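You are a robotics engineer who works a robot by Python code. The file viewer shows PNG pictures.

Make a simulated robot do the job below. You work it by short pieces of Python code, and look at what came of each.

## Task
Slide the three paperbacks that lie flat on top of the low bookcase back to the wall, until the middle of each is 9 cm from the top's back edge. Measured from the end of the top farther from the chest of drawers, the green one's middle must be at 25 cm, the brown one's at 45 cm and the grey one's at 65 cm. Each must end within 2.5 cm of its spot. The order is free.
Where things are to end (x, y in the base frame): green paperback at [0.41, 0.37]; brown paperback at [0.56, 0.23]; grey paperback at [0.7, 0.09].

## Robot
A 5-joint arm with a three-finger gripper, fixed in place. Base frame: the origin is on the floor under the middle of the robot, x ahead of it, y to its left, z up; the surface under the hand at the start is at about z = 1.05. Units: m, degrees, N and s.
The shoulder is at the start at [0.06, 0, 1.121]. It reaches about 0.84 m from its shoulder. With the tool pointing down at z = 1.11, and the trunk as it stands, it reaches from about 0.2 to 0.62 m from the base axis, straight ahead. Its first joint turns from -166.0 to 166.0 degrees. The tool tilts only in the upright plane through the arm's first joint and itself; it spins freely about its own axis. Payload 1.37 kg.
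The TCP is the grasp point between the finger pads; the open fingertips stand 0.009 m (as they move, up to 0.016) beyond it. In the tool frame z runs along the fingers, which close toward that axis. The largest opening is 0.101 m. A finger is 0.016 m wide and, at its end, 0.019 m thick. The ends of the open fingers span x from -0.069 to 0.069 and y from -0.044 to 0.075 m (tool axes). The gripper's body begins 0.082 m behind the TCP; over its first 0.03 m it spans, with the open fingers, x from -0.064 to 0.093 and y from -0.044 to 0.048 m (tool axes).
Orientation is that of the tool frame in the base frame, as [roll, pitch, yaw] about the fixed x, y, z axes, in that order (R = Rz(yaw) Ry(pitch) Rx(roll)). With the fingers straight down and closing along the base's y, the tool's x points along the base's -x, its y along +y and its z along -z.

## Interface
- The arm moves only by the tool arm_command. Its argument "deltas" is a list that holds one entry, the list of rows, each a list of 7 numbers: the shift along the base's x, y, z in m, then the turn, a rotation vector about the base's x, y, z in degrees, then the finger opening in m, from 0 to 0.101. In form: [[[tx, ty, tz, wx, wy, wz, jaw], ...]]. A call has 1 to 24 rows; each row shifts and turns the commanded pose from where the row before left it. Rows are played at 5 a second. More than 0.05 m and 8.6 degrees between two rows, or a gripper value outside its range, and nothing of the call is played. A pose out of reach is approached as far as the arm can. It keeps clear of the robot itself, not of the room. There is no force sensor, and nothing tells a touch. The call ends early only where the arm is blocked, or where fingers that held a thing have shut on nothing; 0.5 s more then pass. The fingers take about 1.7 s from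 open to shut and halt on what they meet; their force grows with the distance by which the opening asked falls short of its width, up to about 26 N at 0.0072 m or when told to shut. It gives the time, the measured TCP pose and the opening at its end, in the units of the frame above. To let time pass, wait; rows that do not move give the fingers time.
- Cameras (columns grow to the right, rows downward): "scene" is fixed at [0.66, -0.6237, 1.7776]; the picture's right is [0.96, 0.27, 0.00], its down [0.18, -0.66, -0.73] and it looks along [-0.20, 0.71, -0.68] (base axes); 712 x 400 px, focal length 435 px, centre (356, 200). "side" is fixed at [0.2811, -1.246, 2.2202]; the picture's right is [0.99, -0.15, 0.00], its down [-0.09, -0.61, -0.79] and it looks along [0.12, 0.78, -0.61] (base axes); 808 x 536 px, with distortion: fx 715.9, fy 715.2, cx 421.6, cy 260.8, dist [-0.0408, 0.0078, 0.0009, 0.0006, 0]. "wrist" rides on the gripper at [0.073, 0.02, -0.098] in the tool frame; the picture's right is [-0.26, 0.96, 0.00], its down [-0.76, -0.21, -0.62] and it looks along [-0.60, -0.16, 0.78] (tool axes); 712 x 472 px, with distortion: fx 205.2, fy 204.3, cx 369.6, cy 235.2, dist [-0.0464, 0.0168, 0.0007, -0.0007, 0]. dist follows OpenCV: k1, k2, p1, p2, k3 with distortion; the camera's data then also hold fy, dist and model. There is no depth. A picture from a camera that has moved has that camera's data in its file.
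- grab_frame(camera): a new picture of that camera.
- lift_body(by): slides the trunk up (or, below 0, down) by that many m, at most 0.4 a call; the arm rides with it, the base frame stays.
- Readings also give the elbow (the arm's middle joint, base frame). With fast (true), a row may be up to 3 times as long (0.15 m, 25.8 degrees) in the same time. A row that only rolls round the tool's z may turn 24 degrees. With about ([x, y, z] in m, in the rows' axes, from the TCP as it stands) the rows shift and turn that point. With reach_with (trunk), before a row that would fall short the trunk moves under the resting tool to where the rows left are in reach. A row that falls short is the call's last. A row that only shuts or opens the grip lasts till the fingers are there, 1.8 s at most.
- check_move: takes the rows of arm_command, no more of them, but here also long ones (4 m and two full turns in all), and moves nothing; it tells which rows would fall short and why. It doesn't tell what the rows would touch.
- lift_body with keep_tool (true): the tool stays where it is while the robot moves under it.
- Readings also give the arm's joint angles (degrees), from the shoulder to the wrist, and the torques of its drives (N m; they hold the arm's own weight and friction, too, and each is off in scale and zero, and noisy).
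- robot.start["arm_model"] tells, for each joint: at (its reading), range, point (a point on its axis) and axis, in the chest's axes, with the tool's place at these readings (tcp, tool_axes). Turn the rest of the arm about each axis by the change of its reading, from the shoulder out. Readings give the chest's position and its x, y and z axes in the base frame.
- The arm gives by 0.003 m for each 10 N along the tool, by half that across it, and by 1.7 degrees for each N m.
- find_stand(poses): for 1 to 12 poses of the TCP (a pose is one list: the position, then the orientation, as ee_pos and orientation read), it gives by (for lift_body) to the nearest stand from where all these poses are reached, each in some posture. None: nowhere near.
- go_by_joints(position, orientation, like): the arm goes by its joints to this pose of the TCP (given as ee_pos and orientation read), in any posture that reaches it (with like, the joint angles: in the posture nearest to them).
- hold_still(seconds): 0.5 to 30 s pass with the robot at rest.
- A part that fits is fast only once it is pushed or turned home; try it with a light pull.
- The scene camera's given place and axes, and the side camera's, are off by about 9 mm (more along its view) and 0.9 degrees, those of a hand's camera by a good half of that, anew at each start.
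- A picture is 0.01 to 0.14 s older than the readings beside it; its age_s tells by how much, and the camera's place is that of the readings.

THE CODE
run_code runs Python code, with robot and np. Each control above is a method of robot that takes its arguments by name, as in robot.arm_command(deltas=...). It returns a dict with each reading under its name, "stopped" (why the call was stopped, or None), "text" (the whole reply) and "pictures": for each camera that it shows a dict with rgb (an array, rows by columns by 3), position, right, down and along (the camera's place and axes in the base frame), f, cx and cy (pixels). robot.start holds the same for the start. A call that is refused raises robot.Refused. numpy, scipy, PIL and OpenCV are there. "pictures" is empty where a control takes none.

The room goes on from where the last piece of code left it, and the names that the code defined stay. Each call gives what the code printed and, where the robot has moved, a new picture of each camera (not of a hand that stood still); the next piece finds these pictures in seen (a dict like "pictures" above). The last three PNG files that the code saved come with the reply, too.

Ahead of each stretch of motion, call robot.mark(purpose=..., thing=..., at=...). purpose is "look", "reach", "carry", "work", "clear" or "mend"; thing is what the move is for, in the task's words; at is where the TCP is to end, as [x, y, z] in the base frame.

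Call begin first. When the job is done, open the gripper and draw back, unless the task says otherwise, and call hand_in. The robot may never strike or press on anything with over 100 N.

Request:
begin()

```text
The code runs in /workdir/runs/start0.
t: 0.0
ee_pos: [0.2552, 0.3271, 1.2733]
orientation: [-179.9, 0.0, 180.0]
finger_gap: 0.0985
joint angles: [-59.0, 15.5, 0.0, 66.5, 0.0, 98.0, 59.0]
joint torques: [0.76, -10.2, 0.15, -6.01, -0.14, -0.04, -0.08]
elbow: [0.1232, 0.1053, 1.4382]
trunk travel left (down, up): [-0.52, 0.07]
chest position: [-0.0001, 0.0012, 1.1203]
chest axes: [[1.0, 0.0002, 0.0006], [-0.0002, 1.0, -0.0015], [-0.0006, 0.0015, 1.0]]
at 0 s; pictures: scene, wrist, side
```

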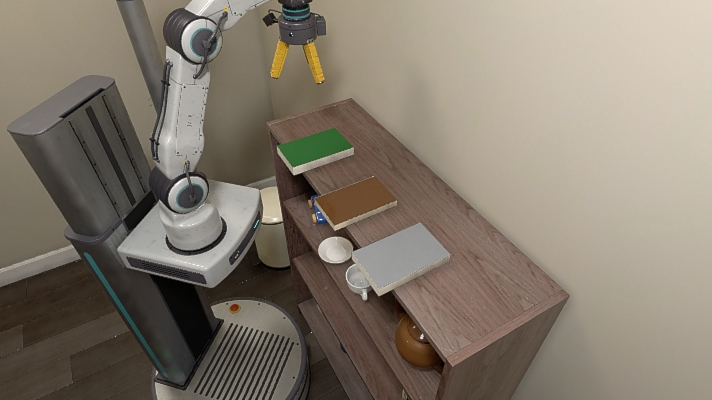

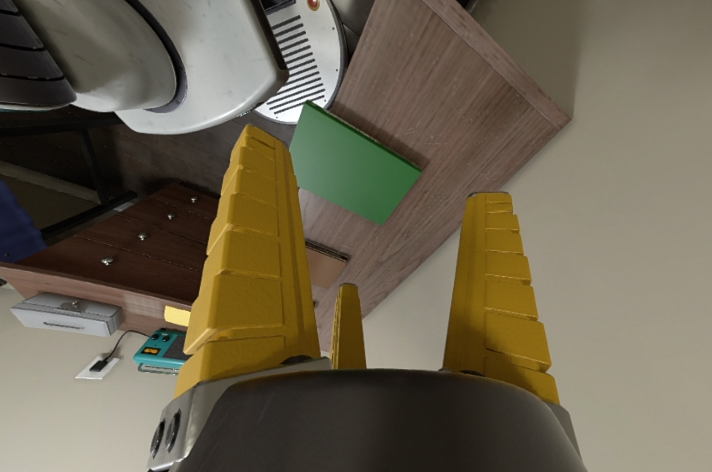

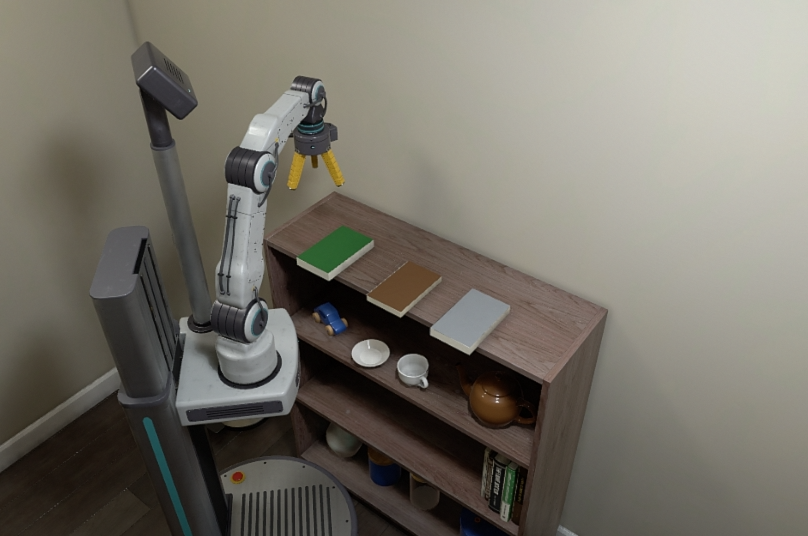

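```python
import cv2, pickle
from PIL import Image
s=robot.start
print(s.keys())
for k,v in s.items():
    if k not in('pictures',): print(k,v)
P=s['pictures']
for n,p in P.items():
    print(n,{k:v for k,v in p.items() if k!='rgb'}, p['rgb'].shape)
def crop(p,box,sc,name):
    im=Image.fromarray(np.asarray(p['rgb']).astype(np.uint8)).crop(box)
    im=im.resize((im.width*sc,im.height*sc),Image.BICUBIC); im.save(name)
crop(P['scene'],(250,80,590,380),4,'scene0.png')
crop(P['side'],(250,180,620,400),4,'side0.png')
crop(P['wrist'],(250,0,600,340),4,'wrist0.png')
```

```text
dict_keys(['stopped', 'text', 't', 'ee_pos', 'orientation', 'finger_gap', 'joint angles', 'joint torques', 'elbow', 'trunk travel left (down, up)', 'chest position', 'chest axes', 'pictures', 'arm_model'])
stopped None
text t: 0.0
ee_pos: [0.2552, 0.3271, 1.2733]
orientation: [-179.9, 0.0, 180.0]
finger_gap: 0.0985
joint angles: [-59.0, 15.5, 0.0, 66.5, 0.0, 98.0, 59.0]
joint torques: [0.76, -10.2, 0.15, -6.01, -0.14, -0.04, -0.08]
elbow: [0.1232, 0.1053, 1.4382]
trunk travel left (down, up): [-0.52, 0.07]
chest position: [-0.0001, 0.0012, 1.1203]
chest axes: [[1.0, 0.0002, 0.0006], [-0.0002, 1.0, -0.0015], [-0.0006, 0.0015, 1.0]]
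t 0.0
ee_pos [0.2552, 0.3271, 1.2733]
orientation [-179.9, 0.0, 180.0]
finger_gap 0.0985
joint angles [-59.0, 15.5, 0.0, 66.5, 0.0, 98.0, 59.0]
joint torques [0.76, -10.2, 0.15, -6.01, -0.14, -0.04, -0.08]
elbow [0.1232, 0.1053, 1.4382]
trunk travel left (down, up) [-0.52, 0.07]
chest position [-0.0001, 0.0012, 1.1203]
chest axes [[1.0, 0.0002, 0.0006], [-0.0002, 1.0, -0.0015], [-0.0006, 0.0015, 1.0]]
arm_model {'at': [-58.98, 15.48, 0.0, 66.51, 0.0, 97.99, 58.97], 'range': [[-164.0, 164.0], [-84.0, 118.0], [0.0, 0.0], [2.0, 147.0], [0.0, 0.0], [-115.0, 115.0], [-172.0, 172.0]], 'point': [[0.0606, -0.0014, -0.1563], [0.0607, -0.0017, 0.0], [0.0747, 0.0214, 0.0977], [0.1248, 0.104, 0.3163], [0.1653, 0.1713, 0.3628], [0.2566, 0.3231, 0.3879], [0.2566, 0.3233, 0.3179]], 'axis': [[-0.0006, 0.0015, -1.0], [-0.857, 0.5154, 0.0013], [0.0, 0.0, 0.0], [-0.857, 0.5154, 0.0013], [0.0, 0.0, 0.0], [-0.857, 0.5154, 0.0013], [-0.0004, 0.0018, -1.0]], 'slides': [False, False, False, False, False, False, False], 'tcp': [0.2565, 0.3236, 0.153], 'tool_axes': [[-1.0, -0.0002, 0.0004], [-0.0002, 1.0, 0.0018], [-0.0004, 0.0018, -1.0]]}
scene {'position': array([ 0.66  , -0.6237,  1.7776]), 'right': array([0.9633, 0.2683, 0.    ]), 'down': array([ 0.1828, -0.6564, -0.7319]), 'along': array([-0.1964,  0.7051, -0.6814]), 'f': 434.6, 'cx': 356.0, 'cy': 200.0, 'age_s': 0.121} (400, 712, 3)
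wrist {'position': array([0.1837, 0.3469, 1.3729]), 'right': array([ 0.2636,  0.9646, -0.0014]), 'down': array([ 0.7563, -0.2058,  0.6211]), 'along': array([ 0.5988, -0.1648, -0.7838]), 'f': 205.2, 'cx': 369.6, 'cy': 235.2, 'fy': 204.3, 'dist': array([-0.0464,  0.0168,  0.0007, -0.0007,  0.    ]), 'model': 'radial', 'age_s': 0.036} (472, 712, 3)
side {'position': array([ 0.2811, -1.246 ,  2.2202]), 'right': array([ 0.9893, -0.1459,  0.    ]), 'down': array([-0.0896, -0.6072, -0.7895]), 'along': array([ 0.1152,  0.781 , -0.6138]), 'f': 715.9, 'cx': 421.6, 'cy': 260.8, 'fy': 715.2, 'dist': array([-0.0408,  0.0078,  0.0009,  0.0006,  0.    ]), 'model': 'radial', 'age_s': 0.064} (536, 808, 3)
at 0 s; pictures: scene0.png, side0.png, wrist0.png
```

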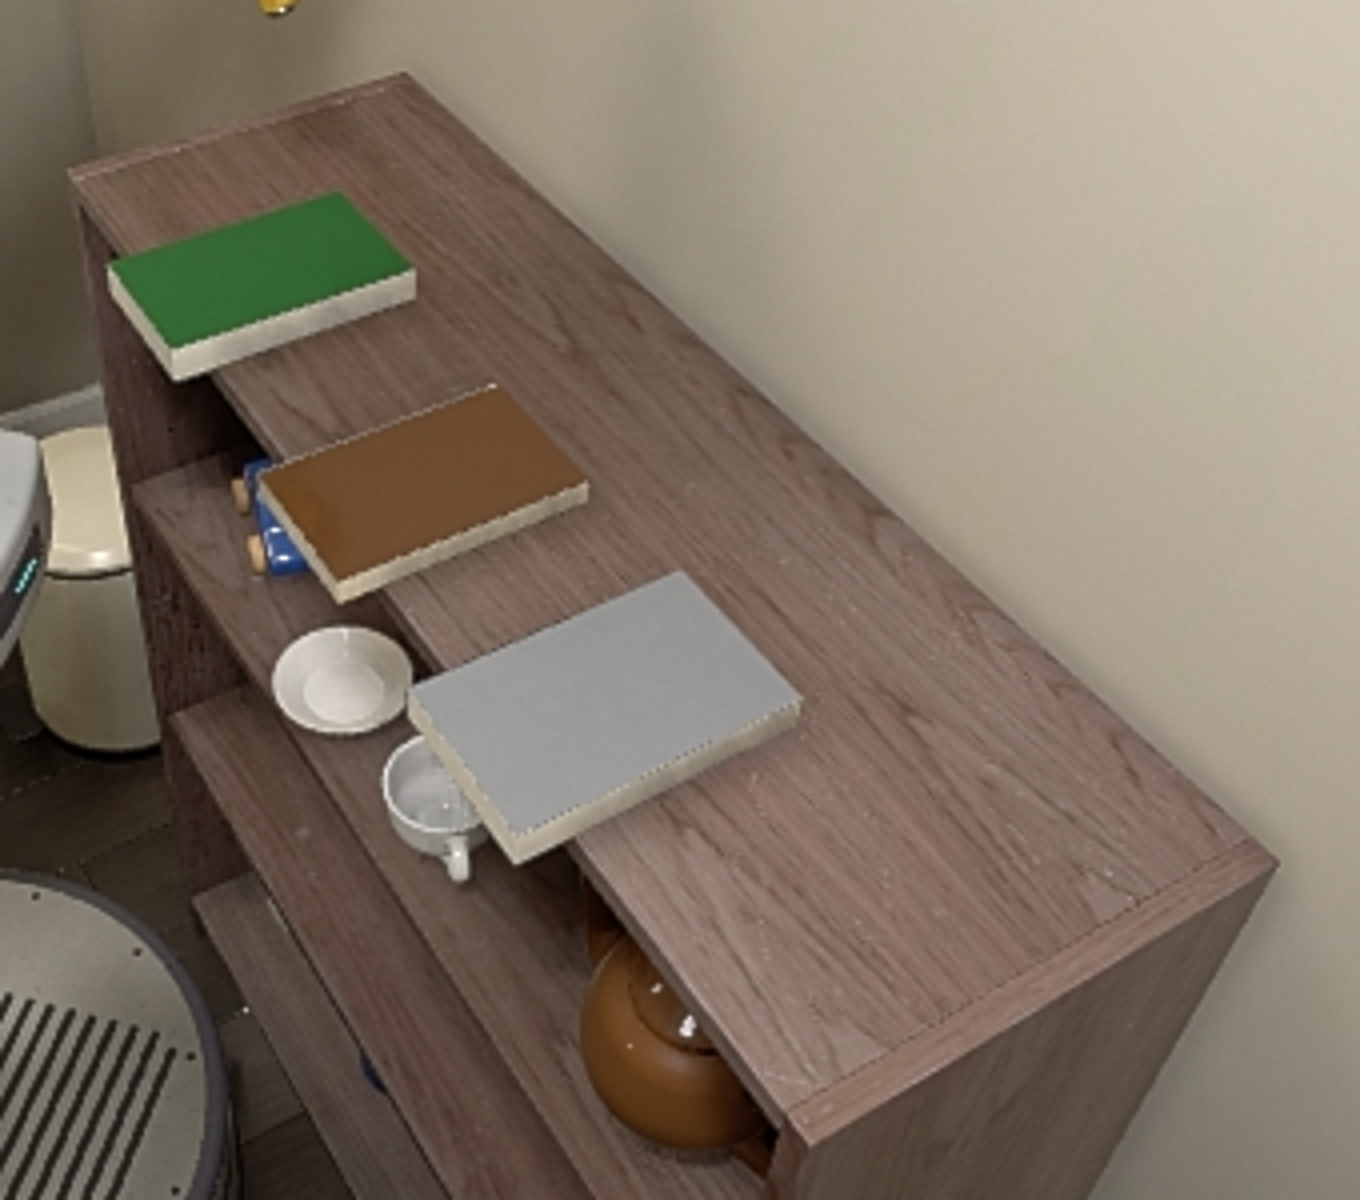

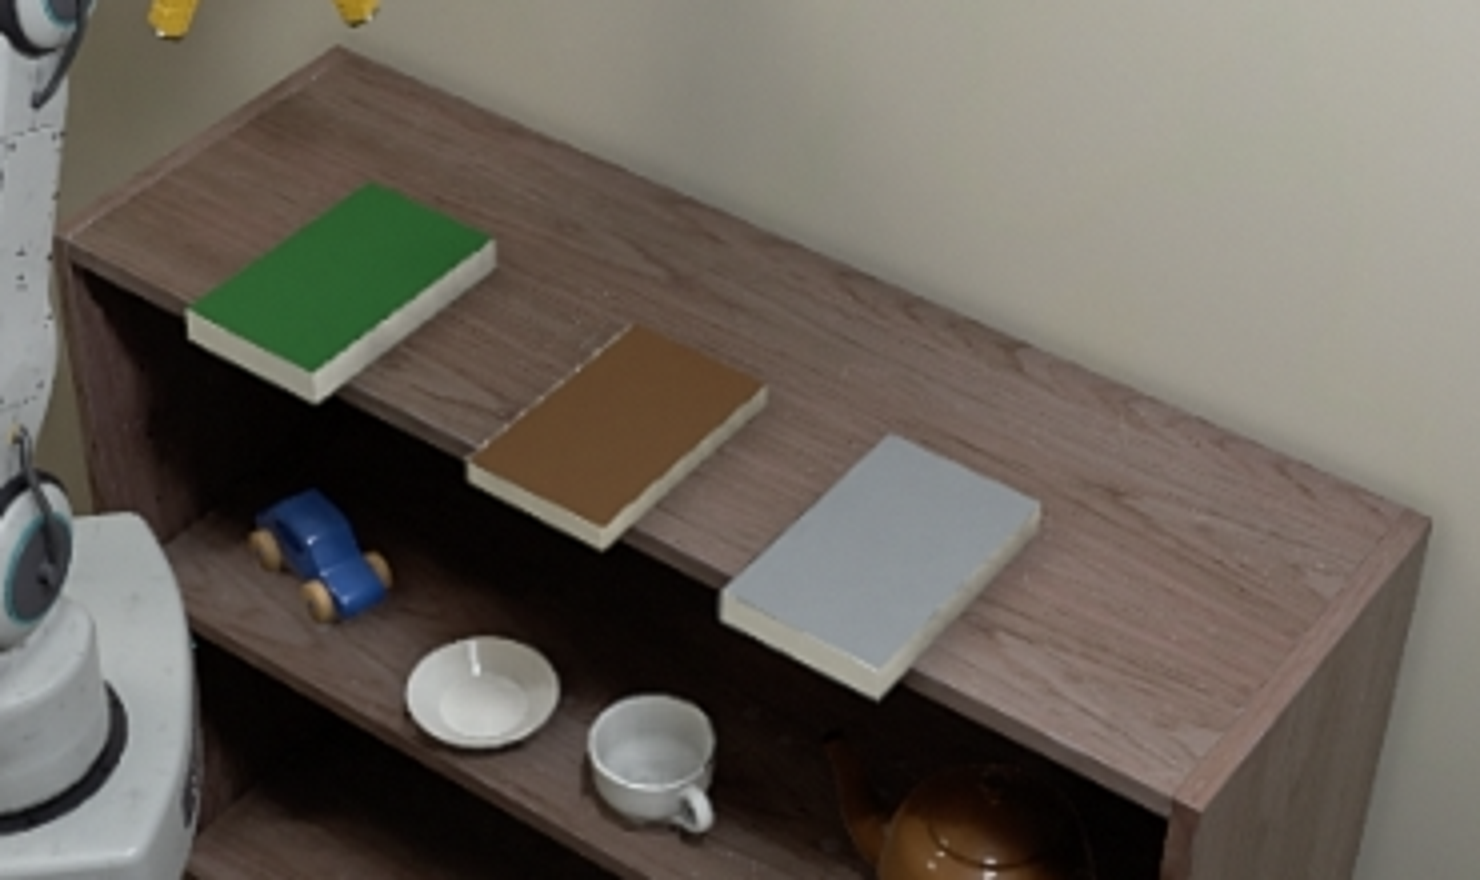

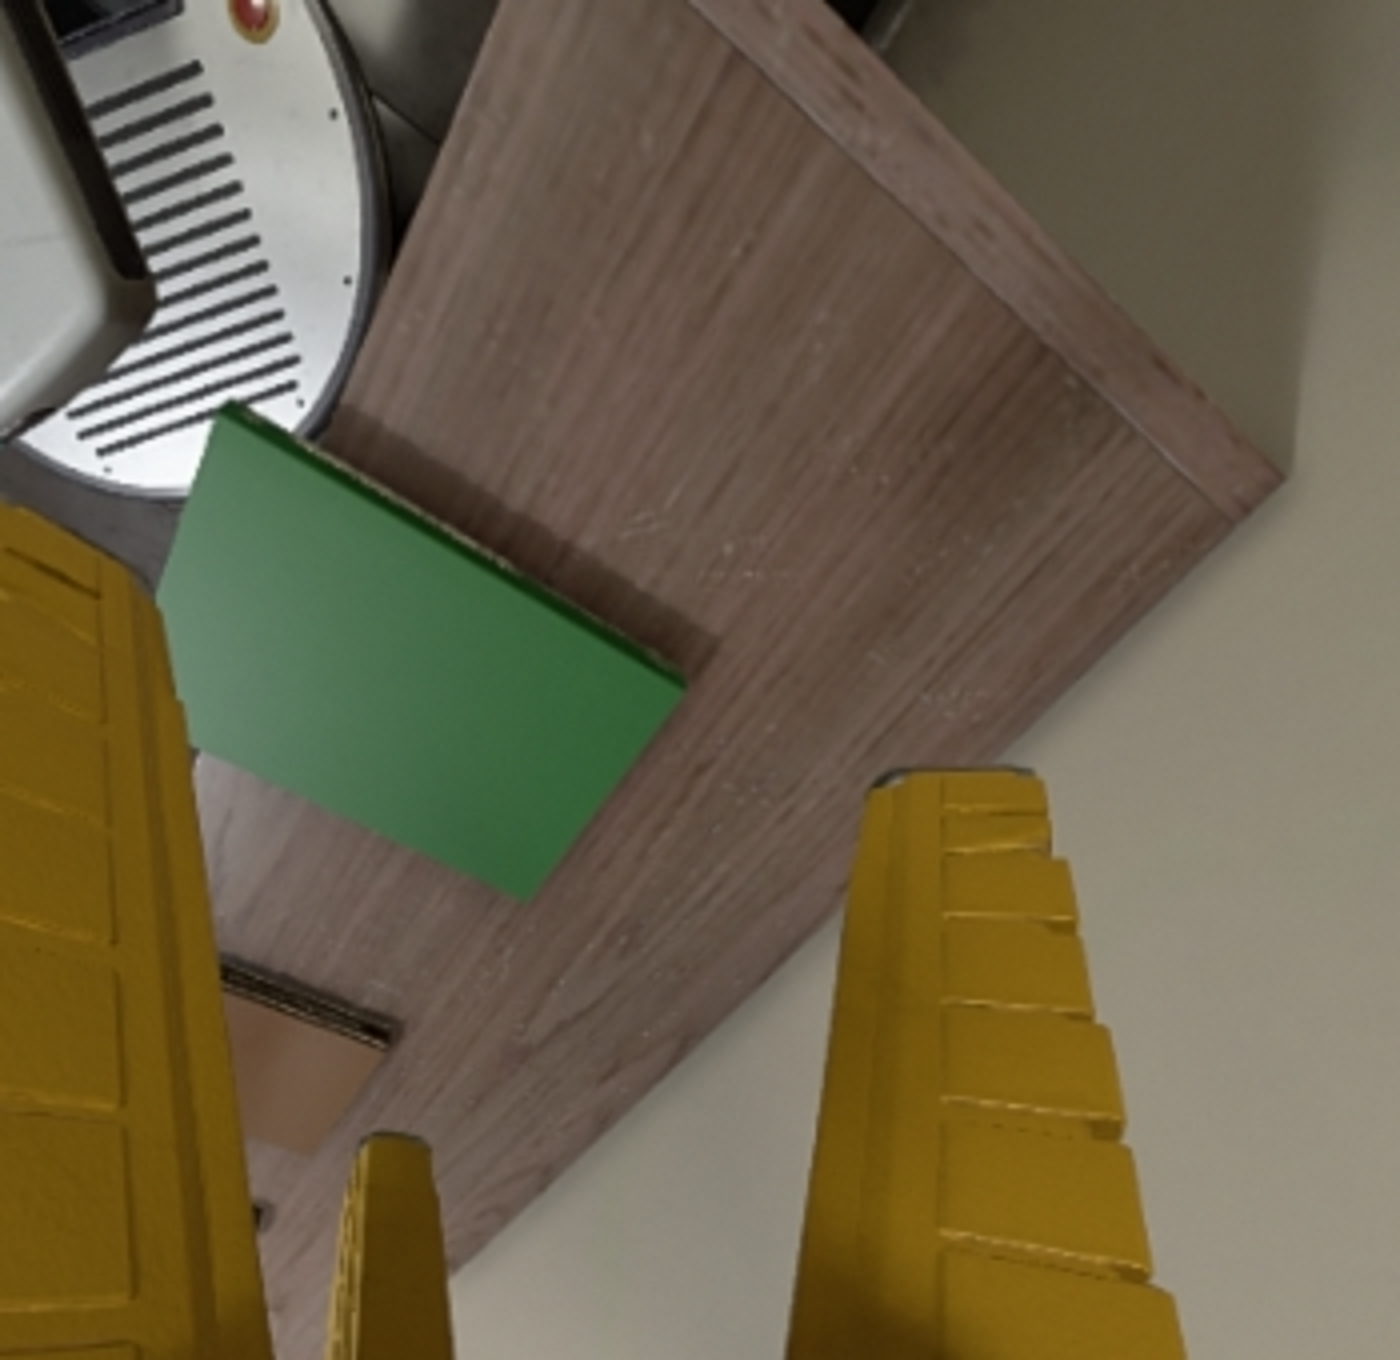

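```python
from scipy.optimize import least_squares
from scipy.spatial.transform import Rotation as Rot
def camof(p):
    R=np.array([p['right'],p['down'],p['along']]); U,_,Vt=np.linalg.svd(R); R=U@Vt
    return dict(R=R,t=np.array(p['position'],float),fx=p['f'],fy=p.get('fy',p['f']),cx=p['cx'],cy=p['cy'],d=np.array(p.get('dist',np.zeros(5)),float))
def proj(c,X):
    X=np.atleast_2d(X); q=(X-c['t'])@c['R'].T; x=q[:,0]/q[:,2]; y=q[:,1]/q[:,2]
    k1,k2,p1,p2,k3=c['d']; r2=x*x+y*y; k=1+k1*r2+k2*r2**2+k3*r2**3
    xd=x*k+2*p1*x*y+p2*(r2+2*x*x); yd=y*k+p1*(r2+2*y*y)+2*p2*x*y
    return np.c_[c['fx']*xd+c['cx'],c['fy']*yd+c['cy']]
def ray(c,uv):
    K=np.array([[c['fx'],0,c['cx']],[0,c['fy'],c['cy']],[0,0,1]])
    xy=cv2.undistortPointsIter(np.array([[uv]],float),K,c['d'],None,None,(3,100,1e-9))[0,0]
    d=c['R'].T@np.r_[xy,1]; return d/np.linalg.norm(d)
def onz(c,uv,z):
    d=ray(c,uv); return c['t']+d*(z-c['t'][2])/d[2]
def tri(obs):
    A=np.zeros((3,3));b=np.zeros(3)
    for c,uv in obs:
        d=ray(c,uv);M=np.eye(3)-np.outer(d,d);A+=M;b+=M@c['t']
    X=np.linalg.solve(A,b); return X,[np.round(proj(c,X)[0]-uv,1) for c,uv in obs]
C0={n:camof(p) for n,p in P.items()}
raw={'scene':((250,80),{'top.FL':(67,172),'top.BL':(405,71),'top.BR':(1279,862),'top.FR':(808,1146),
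'green.FL':(108,265),'green.BL':(338,192),'green.BR':(416,268),'green.FR':(172,348),'green.FRb':(177,381),'green.BRb':(416,298),'green.FLb':(111,293),
'brown.FL':(258,475),'brown.BL':(495,384),'brown.BR':(588,481),'brown.FR':(337,582),'brown.FRb':(341,603),'brown.BRb':(588,501),
'grey.FL':(409,688),'grey.BL':(680,571),'grey.BR':(802,699),'grey.FR':(514,835),'grey.FRb':(518,864),'grey.BRb':(800,724),'grey.FLb':(410,714)}),
'side':((250,180),{'top.FL':(54,238),'top.BL':(337,45),'top.BR':(1432,519),'top.FR':(1198,811),
'green.FL':(188,311),'green.BL':(373,183),'green.BR':(495,239),'green.FR':(313,372),'green.FLb':(190,338),'green.FRb':(314,403),'green.BRb':(495,266),
'brown.FL':(468,461),'brown.BL':(637,323),'brown.BR':(767,386),'brown.FR':(602,528),'brown.FRb':(602,550),'brown.FLb':(469,481),'brown.BRb':(767,404),
'grey.FL':(722,592),'grey.BL':(893,435),'grey.BR':(1040,503),'grey.FR':(879,671),'grey.FRb':(878,699),'grey.FLb':(722,620),'grey.BRb':(1039,527)}),
'wrist':((250,0),{'top.BL':(1287,478),'green.FL':(220,412),'green.BL':(684,690),'green.BR':(527,903),'brown.BL':(387,1052),'brown.BR':(309,1157)})}
O={n:{k:np.array(o)+np.array(v)/4 for k,v in d.items()} for n,(o,d) in raw.items()}
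for k in O['side']:
    obs=[(C0[n],O[n][k]) for n in O if k in O[n]]
    if len(obs)>1:
        X,e=tri(obs); print(k,X.round(3),e)
crop(P['scene'],(250,0,350,100),10,'a.png')
crop(P['side'],(270,100,370,200),10,'b.png')
```

```text
top.FL [0.078 0.425 1.028] [array([ 0.2, -1.5]), array([0.2, 1.7])]
top.BL [0.297 0.609 1.052] [array([-1.1, -2.2]), array([3.2, 1.7]), array([ 1.2, -4. ])]
top.BR [ 0.933 -0.014  1.043] [array([-2.5, -2.4]), array([2.3, 1.2])]
top.FR [ 0.721 -0.226  1.041] [array([-2.4, -3.3]), array([2.6, 1.7])]
green.FL [0.183 0.263 1.074] [array([-1.3, -2.3]), array([3.4, 2. ]), array([-0.6, -4.1])]
green.BL [0.31  0.39  1.076] [array([-0.8, -2.4]), array([2.7, 1.6]), array([-0.5, -2.8])]
green.BR [0.389 0.312 1.078] [array([-1.6, -2.3]), array([3.2, 1.1]), array([-0.4, -2.2])]
green.FR [0.253 0.211 1.056] [array([ 0.1, -2.2]), array([0.5, 2.2])]
green.FLb [0.172 0.29  1.03 ] [array([ 0.1, -2.5]), array([0.5, 2.6])]
green.FRb [0.252 0.214 1.026] [array([ 0. , -2.5]), array([0.7, 2.6])]
green.BRb [0.383 0.351 1.023] [array([ 0.2, -2.2]), array([0.4, 2.3])]
brown.FL [0.346 0.118 1.047] [array([-0.1, -2.5]), array([0.8, 2.4])]
brown.BL [0.471 0.217 1.069] [array([-0.9, -2.6]), array([2.4, 1.3]), array([-0.6, -1.6])]
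brown.BR [0.545 0.142 1.069] [array([-1.6, -2.4]), array([2.9, 0.9]), array([-0.3, -1.3])]
brown.FR [0.422 0.041 1.049] [array([-0.3, -2.7]), array([1. , 2.4])]
brown.FRb [0.422 0.045 1.027] [array([-0.3, -2.7]), array([1.1, 2.4])]
brown.BRb [0.545 0.171 1.026] [array([-0.2, -2.4]), array([0.8, 2.1])]
grey.FL [ 0.485 -0.029  1.053] [array([-0.5, -2.6]), array([1.2, 2.2])]
grey.BL [0.613 0.097 1.054] [array([-0.3, -2.2]), array([0.9, 1.9])]
grey.BR [0.691 0.023 1.052] [array([-0.9, -2.8]), array([1.5, 2.1])]
grey.FR [ 0.562 -0.113  1.06 ] [array([-0.9, -2.7]), array([1.5, 1.9])]
grey.FRb [ 0.564 -0.11   1.033] [array([-1.1, -3.1]), array([1.8, 2.2])]
grey.FLb [ 0.485 -0.028  1.03 ] [array([-0.5, -2.5]), array([1.2, 2. ])]
grey.BRb [0.693 0.023 1.031] [array([-1., -3.]), array([1.7, 2.2])]
at 0 s; pictures: a.png, b.png
```

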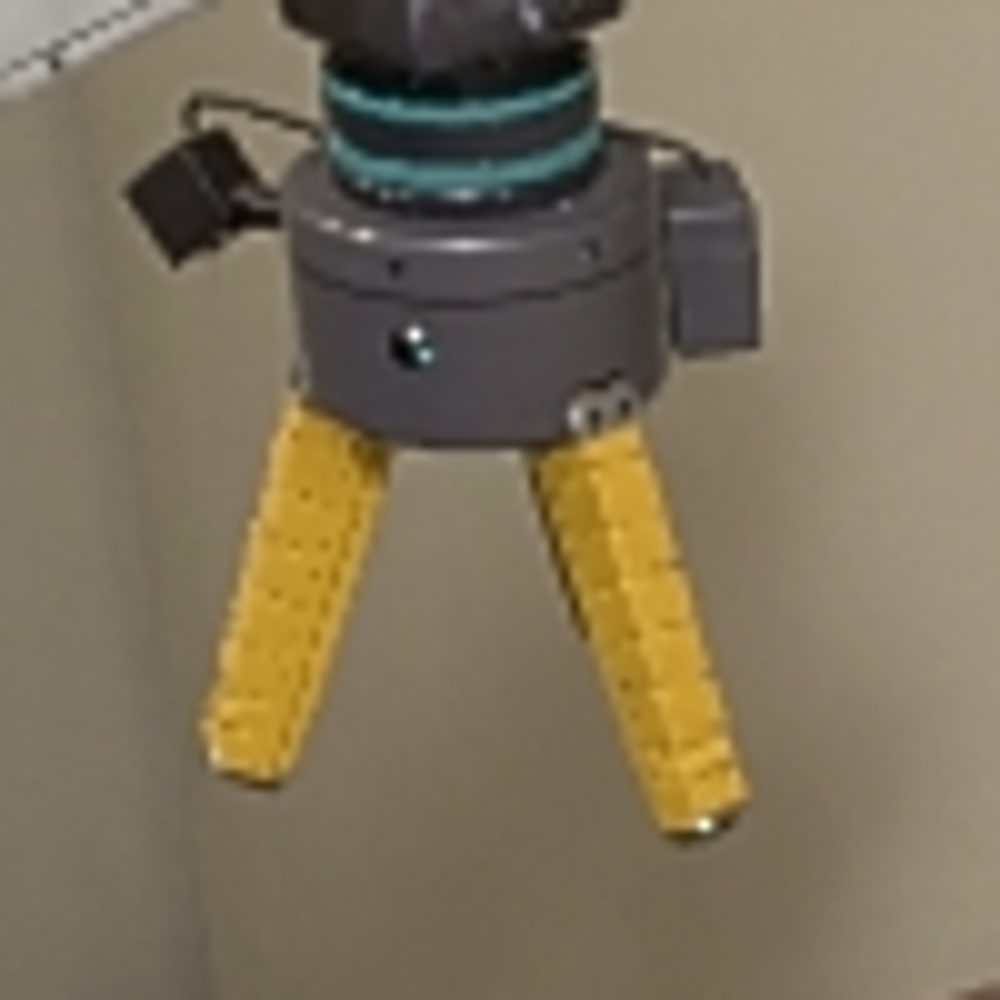

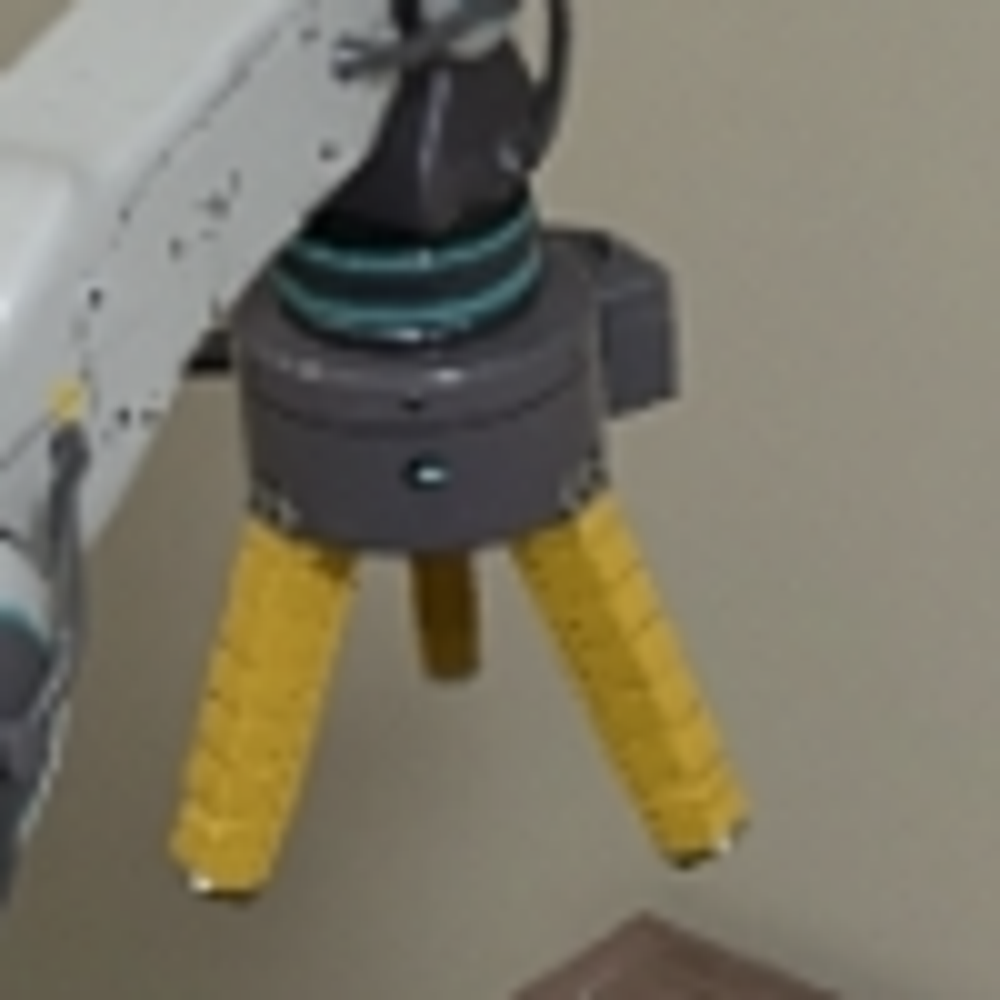

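```python
def Rtool(o): return Rot.from_euler('xyz',o,degrees=True).as_matrix()
def tips(pos,o,r=0.065,zz=0.006):
    R=Rtool(o); s=np.sin(np.pi/3)
    return {k:np.array(pos)+R@np.array(v) for k,v in dict(A=(r*s,-r/2,zz),B=(-r*s,-r/2,zz),C=(0,r,zz)).items()}
T0=tips(s['ee_pos'],s['orientation'])
known=[('scene',T0['A'],(275.2,77.0),0.7),('scene',T0['B'],(319.8,82.2),0.7),('side',T0['A'],(292.5,188.0),0.7),('side',T0['B'],(340.0,184.6),0.7),('side',T0['C'],(315.2,166.8),0.7)]
for n,X,uv,_ in known: print(n,proj(C0[n],X)[0].round(1),uv)
for k in T0: print(k,proj(C0['wrist'],T0[k]))
names=['green','brown','grey']; goal={'green':(0.41,0.37),'brown':(0.56,0.23),'grey':(0.7,0.09)}; gs={'green':.25,'brown':.45,'grey':.65}
def adj(c,p):
    c=dict(c); c['R']=c['R']@Rot.from_rotvec(p[:3]).as_matrix().T; c['t']=c['t']+p[3:6]; return c
def bookpts(b,z):
    x,y,a,L,W,H=b; v=np.array([np.cos(a),np.sin(a),0]); u=np.array([np.sin(a),-np.cos(a),0]); d={}
    for k,(i,j) in dict(FL=(-1,-1),BL=(1,-1),BR=(1,1),FR=(-1,1)).items():
        q=np.array([x,y,z])+v*i*L/2+u*j*W/2; d[k+'b']=q; d[k]=q+[0,0,H]
    return d
def model(p):
    x,y,a,L,D,z=p[:6]; v=np.array([np.cos(a),np.sin(a),0]); u=np.array([np.sin(a),-np.cos(a),0]); o=np.array([x,y,z])
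    M={'top.BL':o,'top.BR':o+u*L,'top.FL':o-v*D,'top.FR':o+u*L-v*D}
    for i,n in enumerate(names):
        for k,q in bookpts(p[6+6*i:12+6*i],z).items(): M[n+'.'+k]=q
    return M,o,u,v
cn=['scene','side','wrist']
def res(p):
    M,o,u,v=model(p); r=[]
    cams={n:adj(C0[n],p[24+6*i:30+6*i]) for i,n in enumerate(cn)}
    for i,n in enumerate(cn):
        for k,uv in O[n].items(): r+=list((proj(cams[n],M[k])[0]-uv)/0.5)
        f=0.6 if n=='wrist' else 1
        r+=list(p[24+6*i:27+6*i]/np.radians(0.55*f))+list(p[27+6*i:30+6*i]/(0.006*f))
    for n,X,uv,sg in known: r+=list((proj(cams[n],X)[0]-uv)/sg)
    for n in names: r+=list(((o+u*gs[n]-v*.09)[:2]-goal[n])/0.003)
    r.append((p[5]-1.05)/0.004)
    return np.array(r)
p0=np.r_[0.297,0.609,np.pi/4,0.9,0.3,1.05, .28,.29,np.pi/4,.18,.11,.025, .44,.12,np.pi/4,.18,.11,.02, .59,0,np.pi/4,.18,.11,.022,np.zeros(18)]
sol=least_squares(res,p0); p=sol.x
cov=np.linalg.inv(sol.jac.T@sol.jac); sd=np.sqrt(np.diag(cov))
np.set_printoptions(suppress=True,precision=4,linewidth=150)
print(sol.cost,len(sol.fun)); print(p.reshape(-1,6)); print(sd.reshape(-1,6))
M,o,u,v=model(p); print('angle',np.degrees(p[2]))
for i,n in enumerate(names):
    b=p[6+6*i:12+6*i]; c=np.r_[b[:2],p[5]]-o
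    print(n,'s',c@u,'d',-c@v,'ang',np.degrees(b[2]-p[2]),'goal',(o+u*gs[n]-v*.09))
print(np.round(sol.fun,1))
```

```text
scene [276.8  74.5] (275.2, 77.0)
scene [319.5  80.3] (319.8, 82.2)
side [298.7 190.2] (292.5, 188.0)
side [343.9 186.7] (340.0, 184.6)
side [320.  168.8] (315.2, 166.8)
A [[276.44517139 148.61417378]]
B [[349.32553283 286.01761723]]
C [[476.69047588 199.66085765]]
34.575978649943025 145
[[ 0.3015  0.6106  0.786   0.8954  0.2976  1.0488]
 [ 0.2898  0.2898  0.783   0.1804  0.1107  0.025 ]
 [ 0.4524  0.1208  0.785   0.1703  0.1052  0.0166]
 [ 0.5923 -0.0216  0.7849  0.1777  0.1088  0.0214]
 [ 0.001   0.0052 -0.0022  0.0021  0.0005  0.002 ]
 [-0.0032 -0.002  -0.0023  0.0061  0.0018 -0.001 ]
 [-0.0018  0.0013 -0.0007  0.0002  0.003  -0.0038]]
[[0.0013 0.0017 0.0032 0.0025 0.0012 0.0013]
 [0.0009 0.0015 0.0042 0.0008 0.0008 0.0008]
 [0.0011 0.0016 0.0051 0.0009 0.0009 0.0008]
 [0.0014 0.0019 0.0045 0.0009 0.0007 0.0009]
 [0.0027 0.0028 0.0029 0.0033 0.0033 0.003 ]
 [0.0022 0.0026 0.0026 0.0047 0.0046 0.0044]
 [0.0039 0.0045 0.0034 0.0016 0.0021 0.0017]]
angle 45.035581299495966
green s 0.21833007618958256 d 0.23525080527557352 ang -0.17583311016690853 goal [0.4148 0.3702 1.0488]
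brown s 0.45280290184127897 d 0.2398889277609556 ang -0.05640595206712255 goal [0.5563 0.2289 1.0488]
grey s 0.6524237855666705 d 0.2417893612361191 ang -0.066125505942211 goal [0.6978 0.0875 1.0488]
[-0.6 -0.3 -0.   0.8  0.1 -0.3 -0.1 -0.1  0.1 -0.8  1.  -0.5 -1.   0.5 -0.   1.2 -0.6 -0.5 -0.8  0.1  0.8 -0.2  0.  -0.6  1.4  0.2  0.2  0.1  0.5
  0.3 -1.  -0.2 -0.6  0.1  0.   0.7  1.1 -0.5  0.6 -0.3  1.5  0.9 -1.2 -0.9 -1.2  0.1 -0.3  0.6  0.1  0.5 -0.2  0.4  0.1  0.3 -1.8 -2.6  0.8  0.8
  0.1 -0.6  0.6 -0.2 -0.  -0.7 -0.8 -0.4 -0.2 -0.1  0.1  0.7  0.9  0.8  1.1  0.4  0.5  1.1 -0.2 -0.2 -0.9  0.6 -0.2 -0.5  0.3  0.6  0.5 -0.2 -0.1
 -0.  -0.4  0.5  0.3 -0.  -1.2 -0.6  0.7  0.1 -0.1  0.2 -0.4 -0.5  0.1 -0.7 -0.2  1.3 -0.3 -0.2 -0.2  1.   0.3 -0.2 -0.4  0.2 -0.4 -0.3  0.6  0.8
  0.4 -1.2 -0.4  0.1  0.7  0.3 -0.3  0.2 -0.1  0.1  0.8 -1.1  1.4 -0.4 -1.5  0.2  1.7  0.5 -1.4  0.2  0.   0.   1.6  0.1 -1.2 -0.4 -0.7 -0.8 -0.3]
at 0 s; pictures: none, as the robot has not moved
```

```python
cams={n:adj(C0[n],p[24+6*i:30+6*i]) for i,n in enumerate(cn)}
def W(s_,d_,z): q=o+u*s_-v*d_; return np.array([q[0],q[1],z])
def SD(X): c=np.array(X)-o; return np.array([c@u,-c@v,X[2]])
def bez(ctrl,n,ease=True):
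    ctrl=np.array(ctrl,float); t=np.linspace(0,1,400)[:,None,None]; q=np.repeat(ctrl[None],400,0)
    while q.shape[1]>1: q=q[:,:-1]*(1-t)+q[:,1:]*t
    q=q[:,0]; L=np.r_[0,np.cumsum(np.linalg.norm(np.diff(q,axis=0),axis=1))]
    w=np.minimum(np.minimum(np.arange(n)+.7,n-np.arange(n)-.3)/2.5,1); f=np.r_[0,np.cumsum(w)]/w.sum()
    return np.c_[[np.interp(f*L[-1],L,q[:,i]) for i in range(3)]].T,f
def rows(ctrl,n,jaw,turn=0,jaw0=None):
    q,f=bez(ctrl,n); d=np.diff(q,axis=0); df=np.diff(f)
    return [[*map(float,d[i]),0.,0.,float(turn*df[i]),float(jaw)] for i in range(n)]
ZP=1.071; JAW=0.05
cur=np.array(s['ee_pos'])
g0=W(0.210,0.3255+0.030+0.018,ZP)
r1=rows([cur,g0+[0.01,0.02,0.17],g0+[0,0,0.11],g0],11,JAW,15)
print(g0,np.array(r1))
way=[g0,W(.242,.213,ZP),W(.453,.373,ZP),W(.45,.208,ZP),W(.652,.378,ZP),W(.65,.21,ZP)]
print(way)
chk=r1+[[*map(float,b-a),0,0,0,JAW] for a,b in zip(way[:-1],way[1:])]
c=robot.check_move(deltas=[chk]); print(c['text'])
```

```text
[0.1862 0.1979 1.071 ] [[-0.004  -0.0074 -0.0023  0.      0.      0.4709  0.05  ]
 [-0.0096 -0.0178 -0.0063  0.      0.      1.1435  0.05  ]
 [-0.0137 -0.0254 -0.0117  0.      0.      1.6816  0.05  ]
 [-0.0127 -0.0238 -0.0156  0.      0.      1.6816  0.05  ]
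 [-0.011  -0.0206 -0.0205  0.      0.      1.6816  0.05  ]
 [-0.0083 -0.0156 -0.0255  0.      0.      1.6816  0.05  ]
 [-0.0053 -0.01   -0.029   0.      0.      1.6816  0.05  ]
 [-0.0029 -0.0055 -0.0305  0.      0.      1.6816  0.05  ]
 [-0.0013 -0.0024 -0.031   0.      0.      1.6816  0.05  ]
 [-0.0003 -0.0006 -0.0212  0.      0.      1.1435  0.05  ]
 [-0.     -0.     -0.0087  0.      0.      0.4709  0.05  ]]
[array([0.1862, 0.1979, 1.071 ]), array([0.3222, 0.2888, 1.071 ]), array([0.3584, 0.0265, 1.071 ]), array([0.4729, 0.1454, 1.071 ]), array([ 0.4957, -0.1176,  1.071 ]), array([0.613 , 0.0026, 1.071 ])]
every row is in reach
at 0 s; pictures: scene, wrist, side
```

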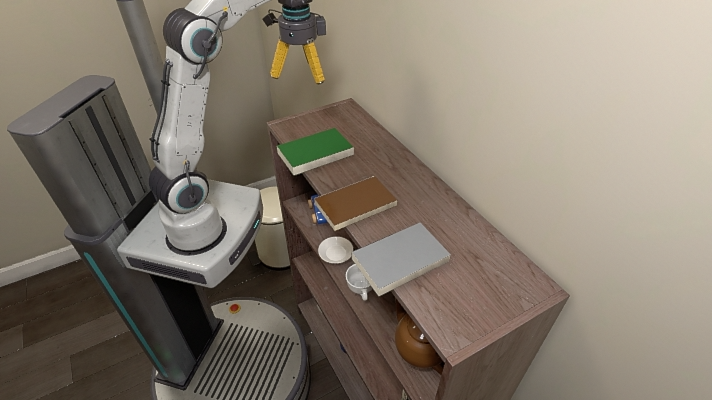

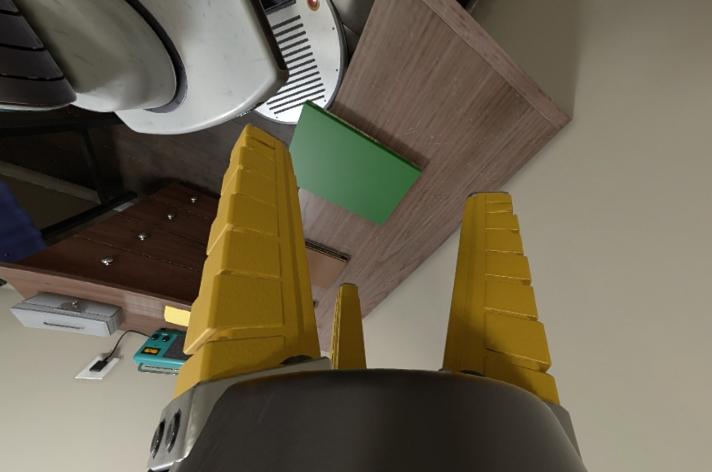

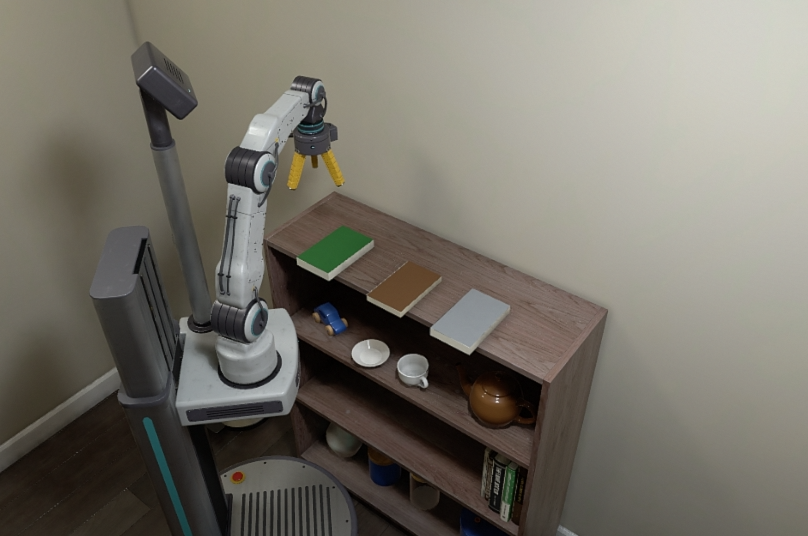

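```python
g0=W(0.206,0.3255+0.030+0.018,ZP)
r1=rows([cur,g0+[0.01,0.02,0.17],g0+[0,0,0.11],g0],11,JAW,15)
robot.mark(purpose='reach',thing='green paperback',at=[float(x) for x in g0])
a1=robot.arm_command(deltas=[r1]); print(a1['text']); print(g0)
cmd=g0.copy()
P1=a1['pictures'] or {n:robot.grab_frame(camera=n)['pictures'][n] for n in cn}
crop(P1['scene'],(200,60,380,200),7,'a.png'); crop(P1['side'],(220,170,400,310),7,'b.png'); crop(P1['wrist'],(180,40,630,400),3,'c.png')
```

```text
t: 3.4
ee_pos: [0.1843, 0.2, 1.0733]
orientation: [-179.7, -0.1, -165.3]
finger_gap: 0.0488
joint angles: [-57.9, -2.8, 0.0, 135.4, 0.0, 47.6, 43.2]
joint torques: [0.76, -5.53, 0.07, -5.47, -0.2, 0.02, -0.11]
elbow: [0.0698, 0.0159, 1.4612]
joints allow a turn about the tool's z of: [130.0, -210.0]
trunk travel left (down, up): [-0.52, 0.07]
chest position: [-0.0004, 0.0007, 1.1203]
chest axes: [[1.0, 0.0, 0.0009], [0.0, 1.0, -0.0011], [-0.0009, 0.0011, 1.0]]
[0.1833 0.2007 1.071 ]
at 3 s; pictures: scene, wrist, side, a.png, b.png, c.png
```

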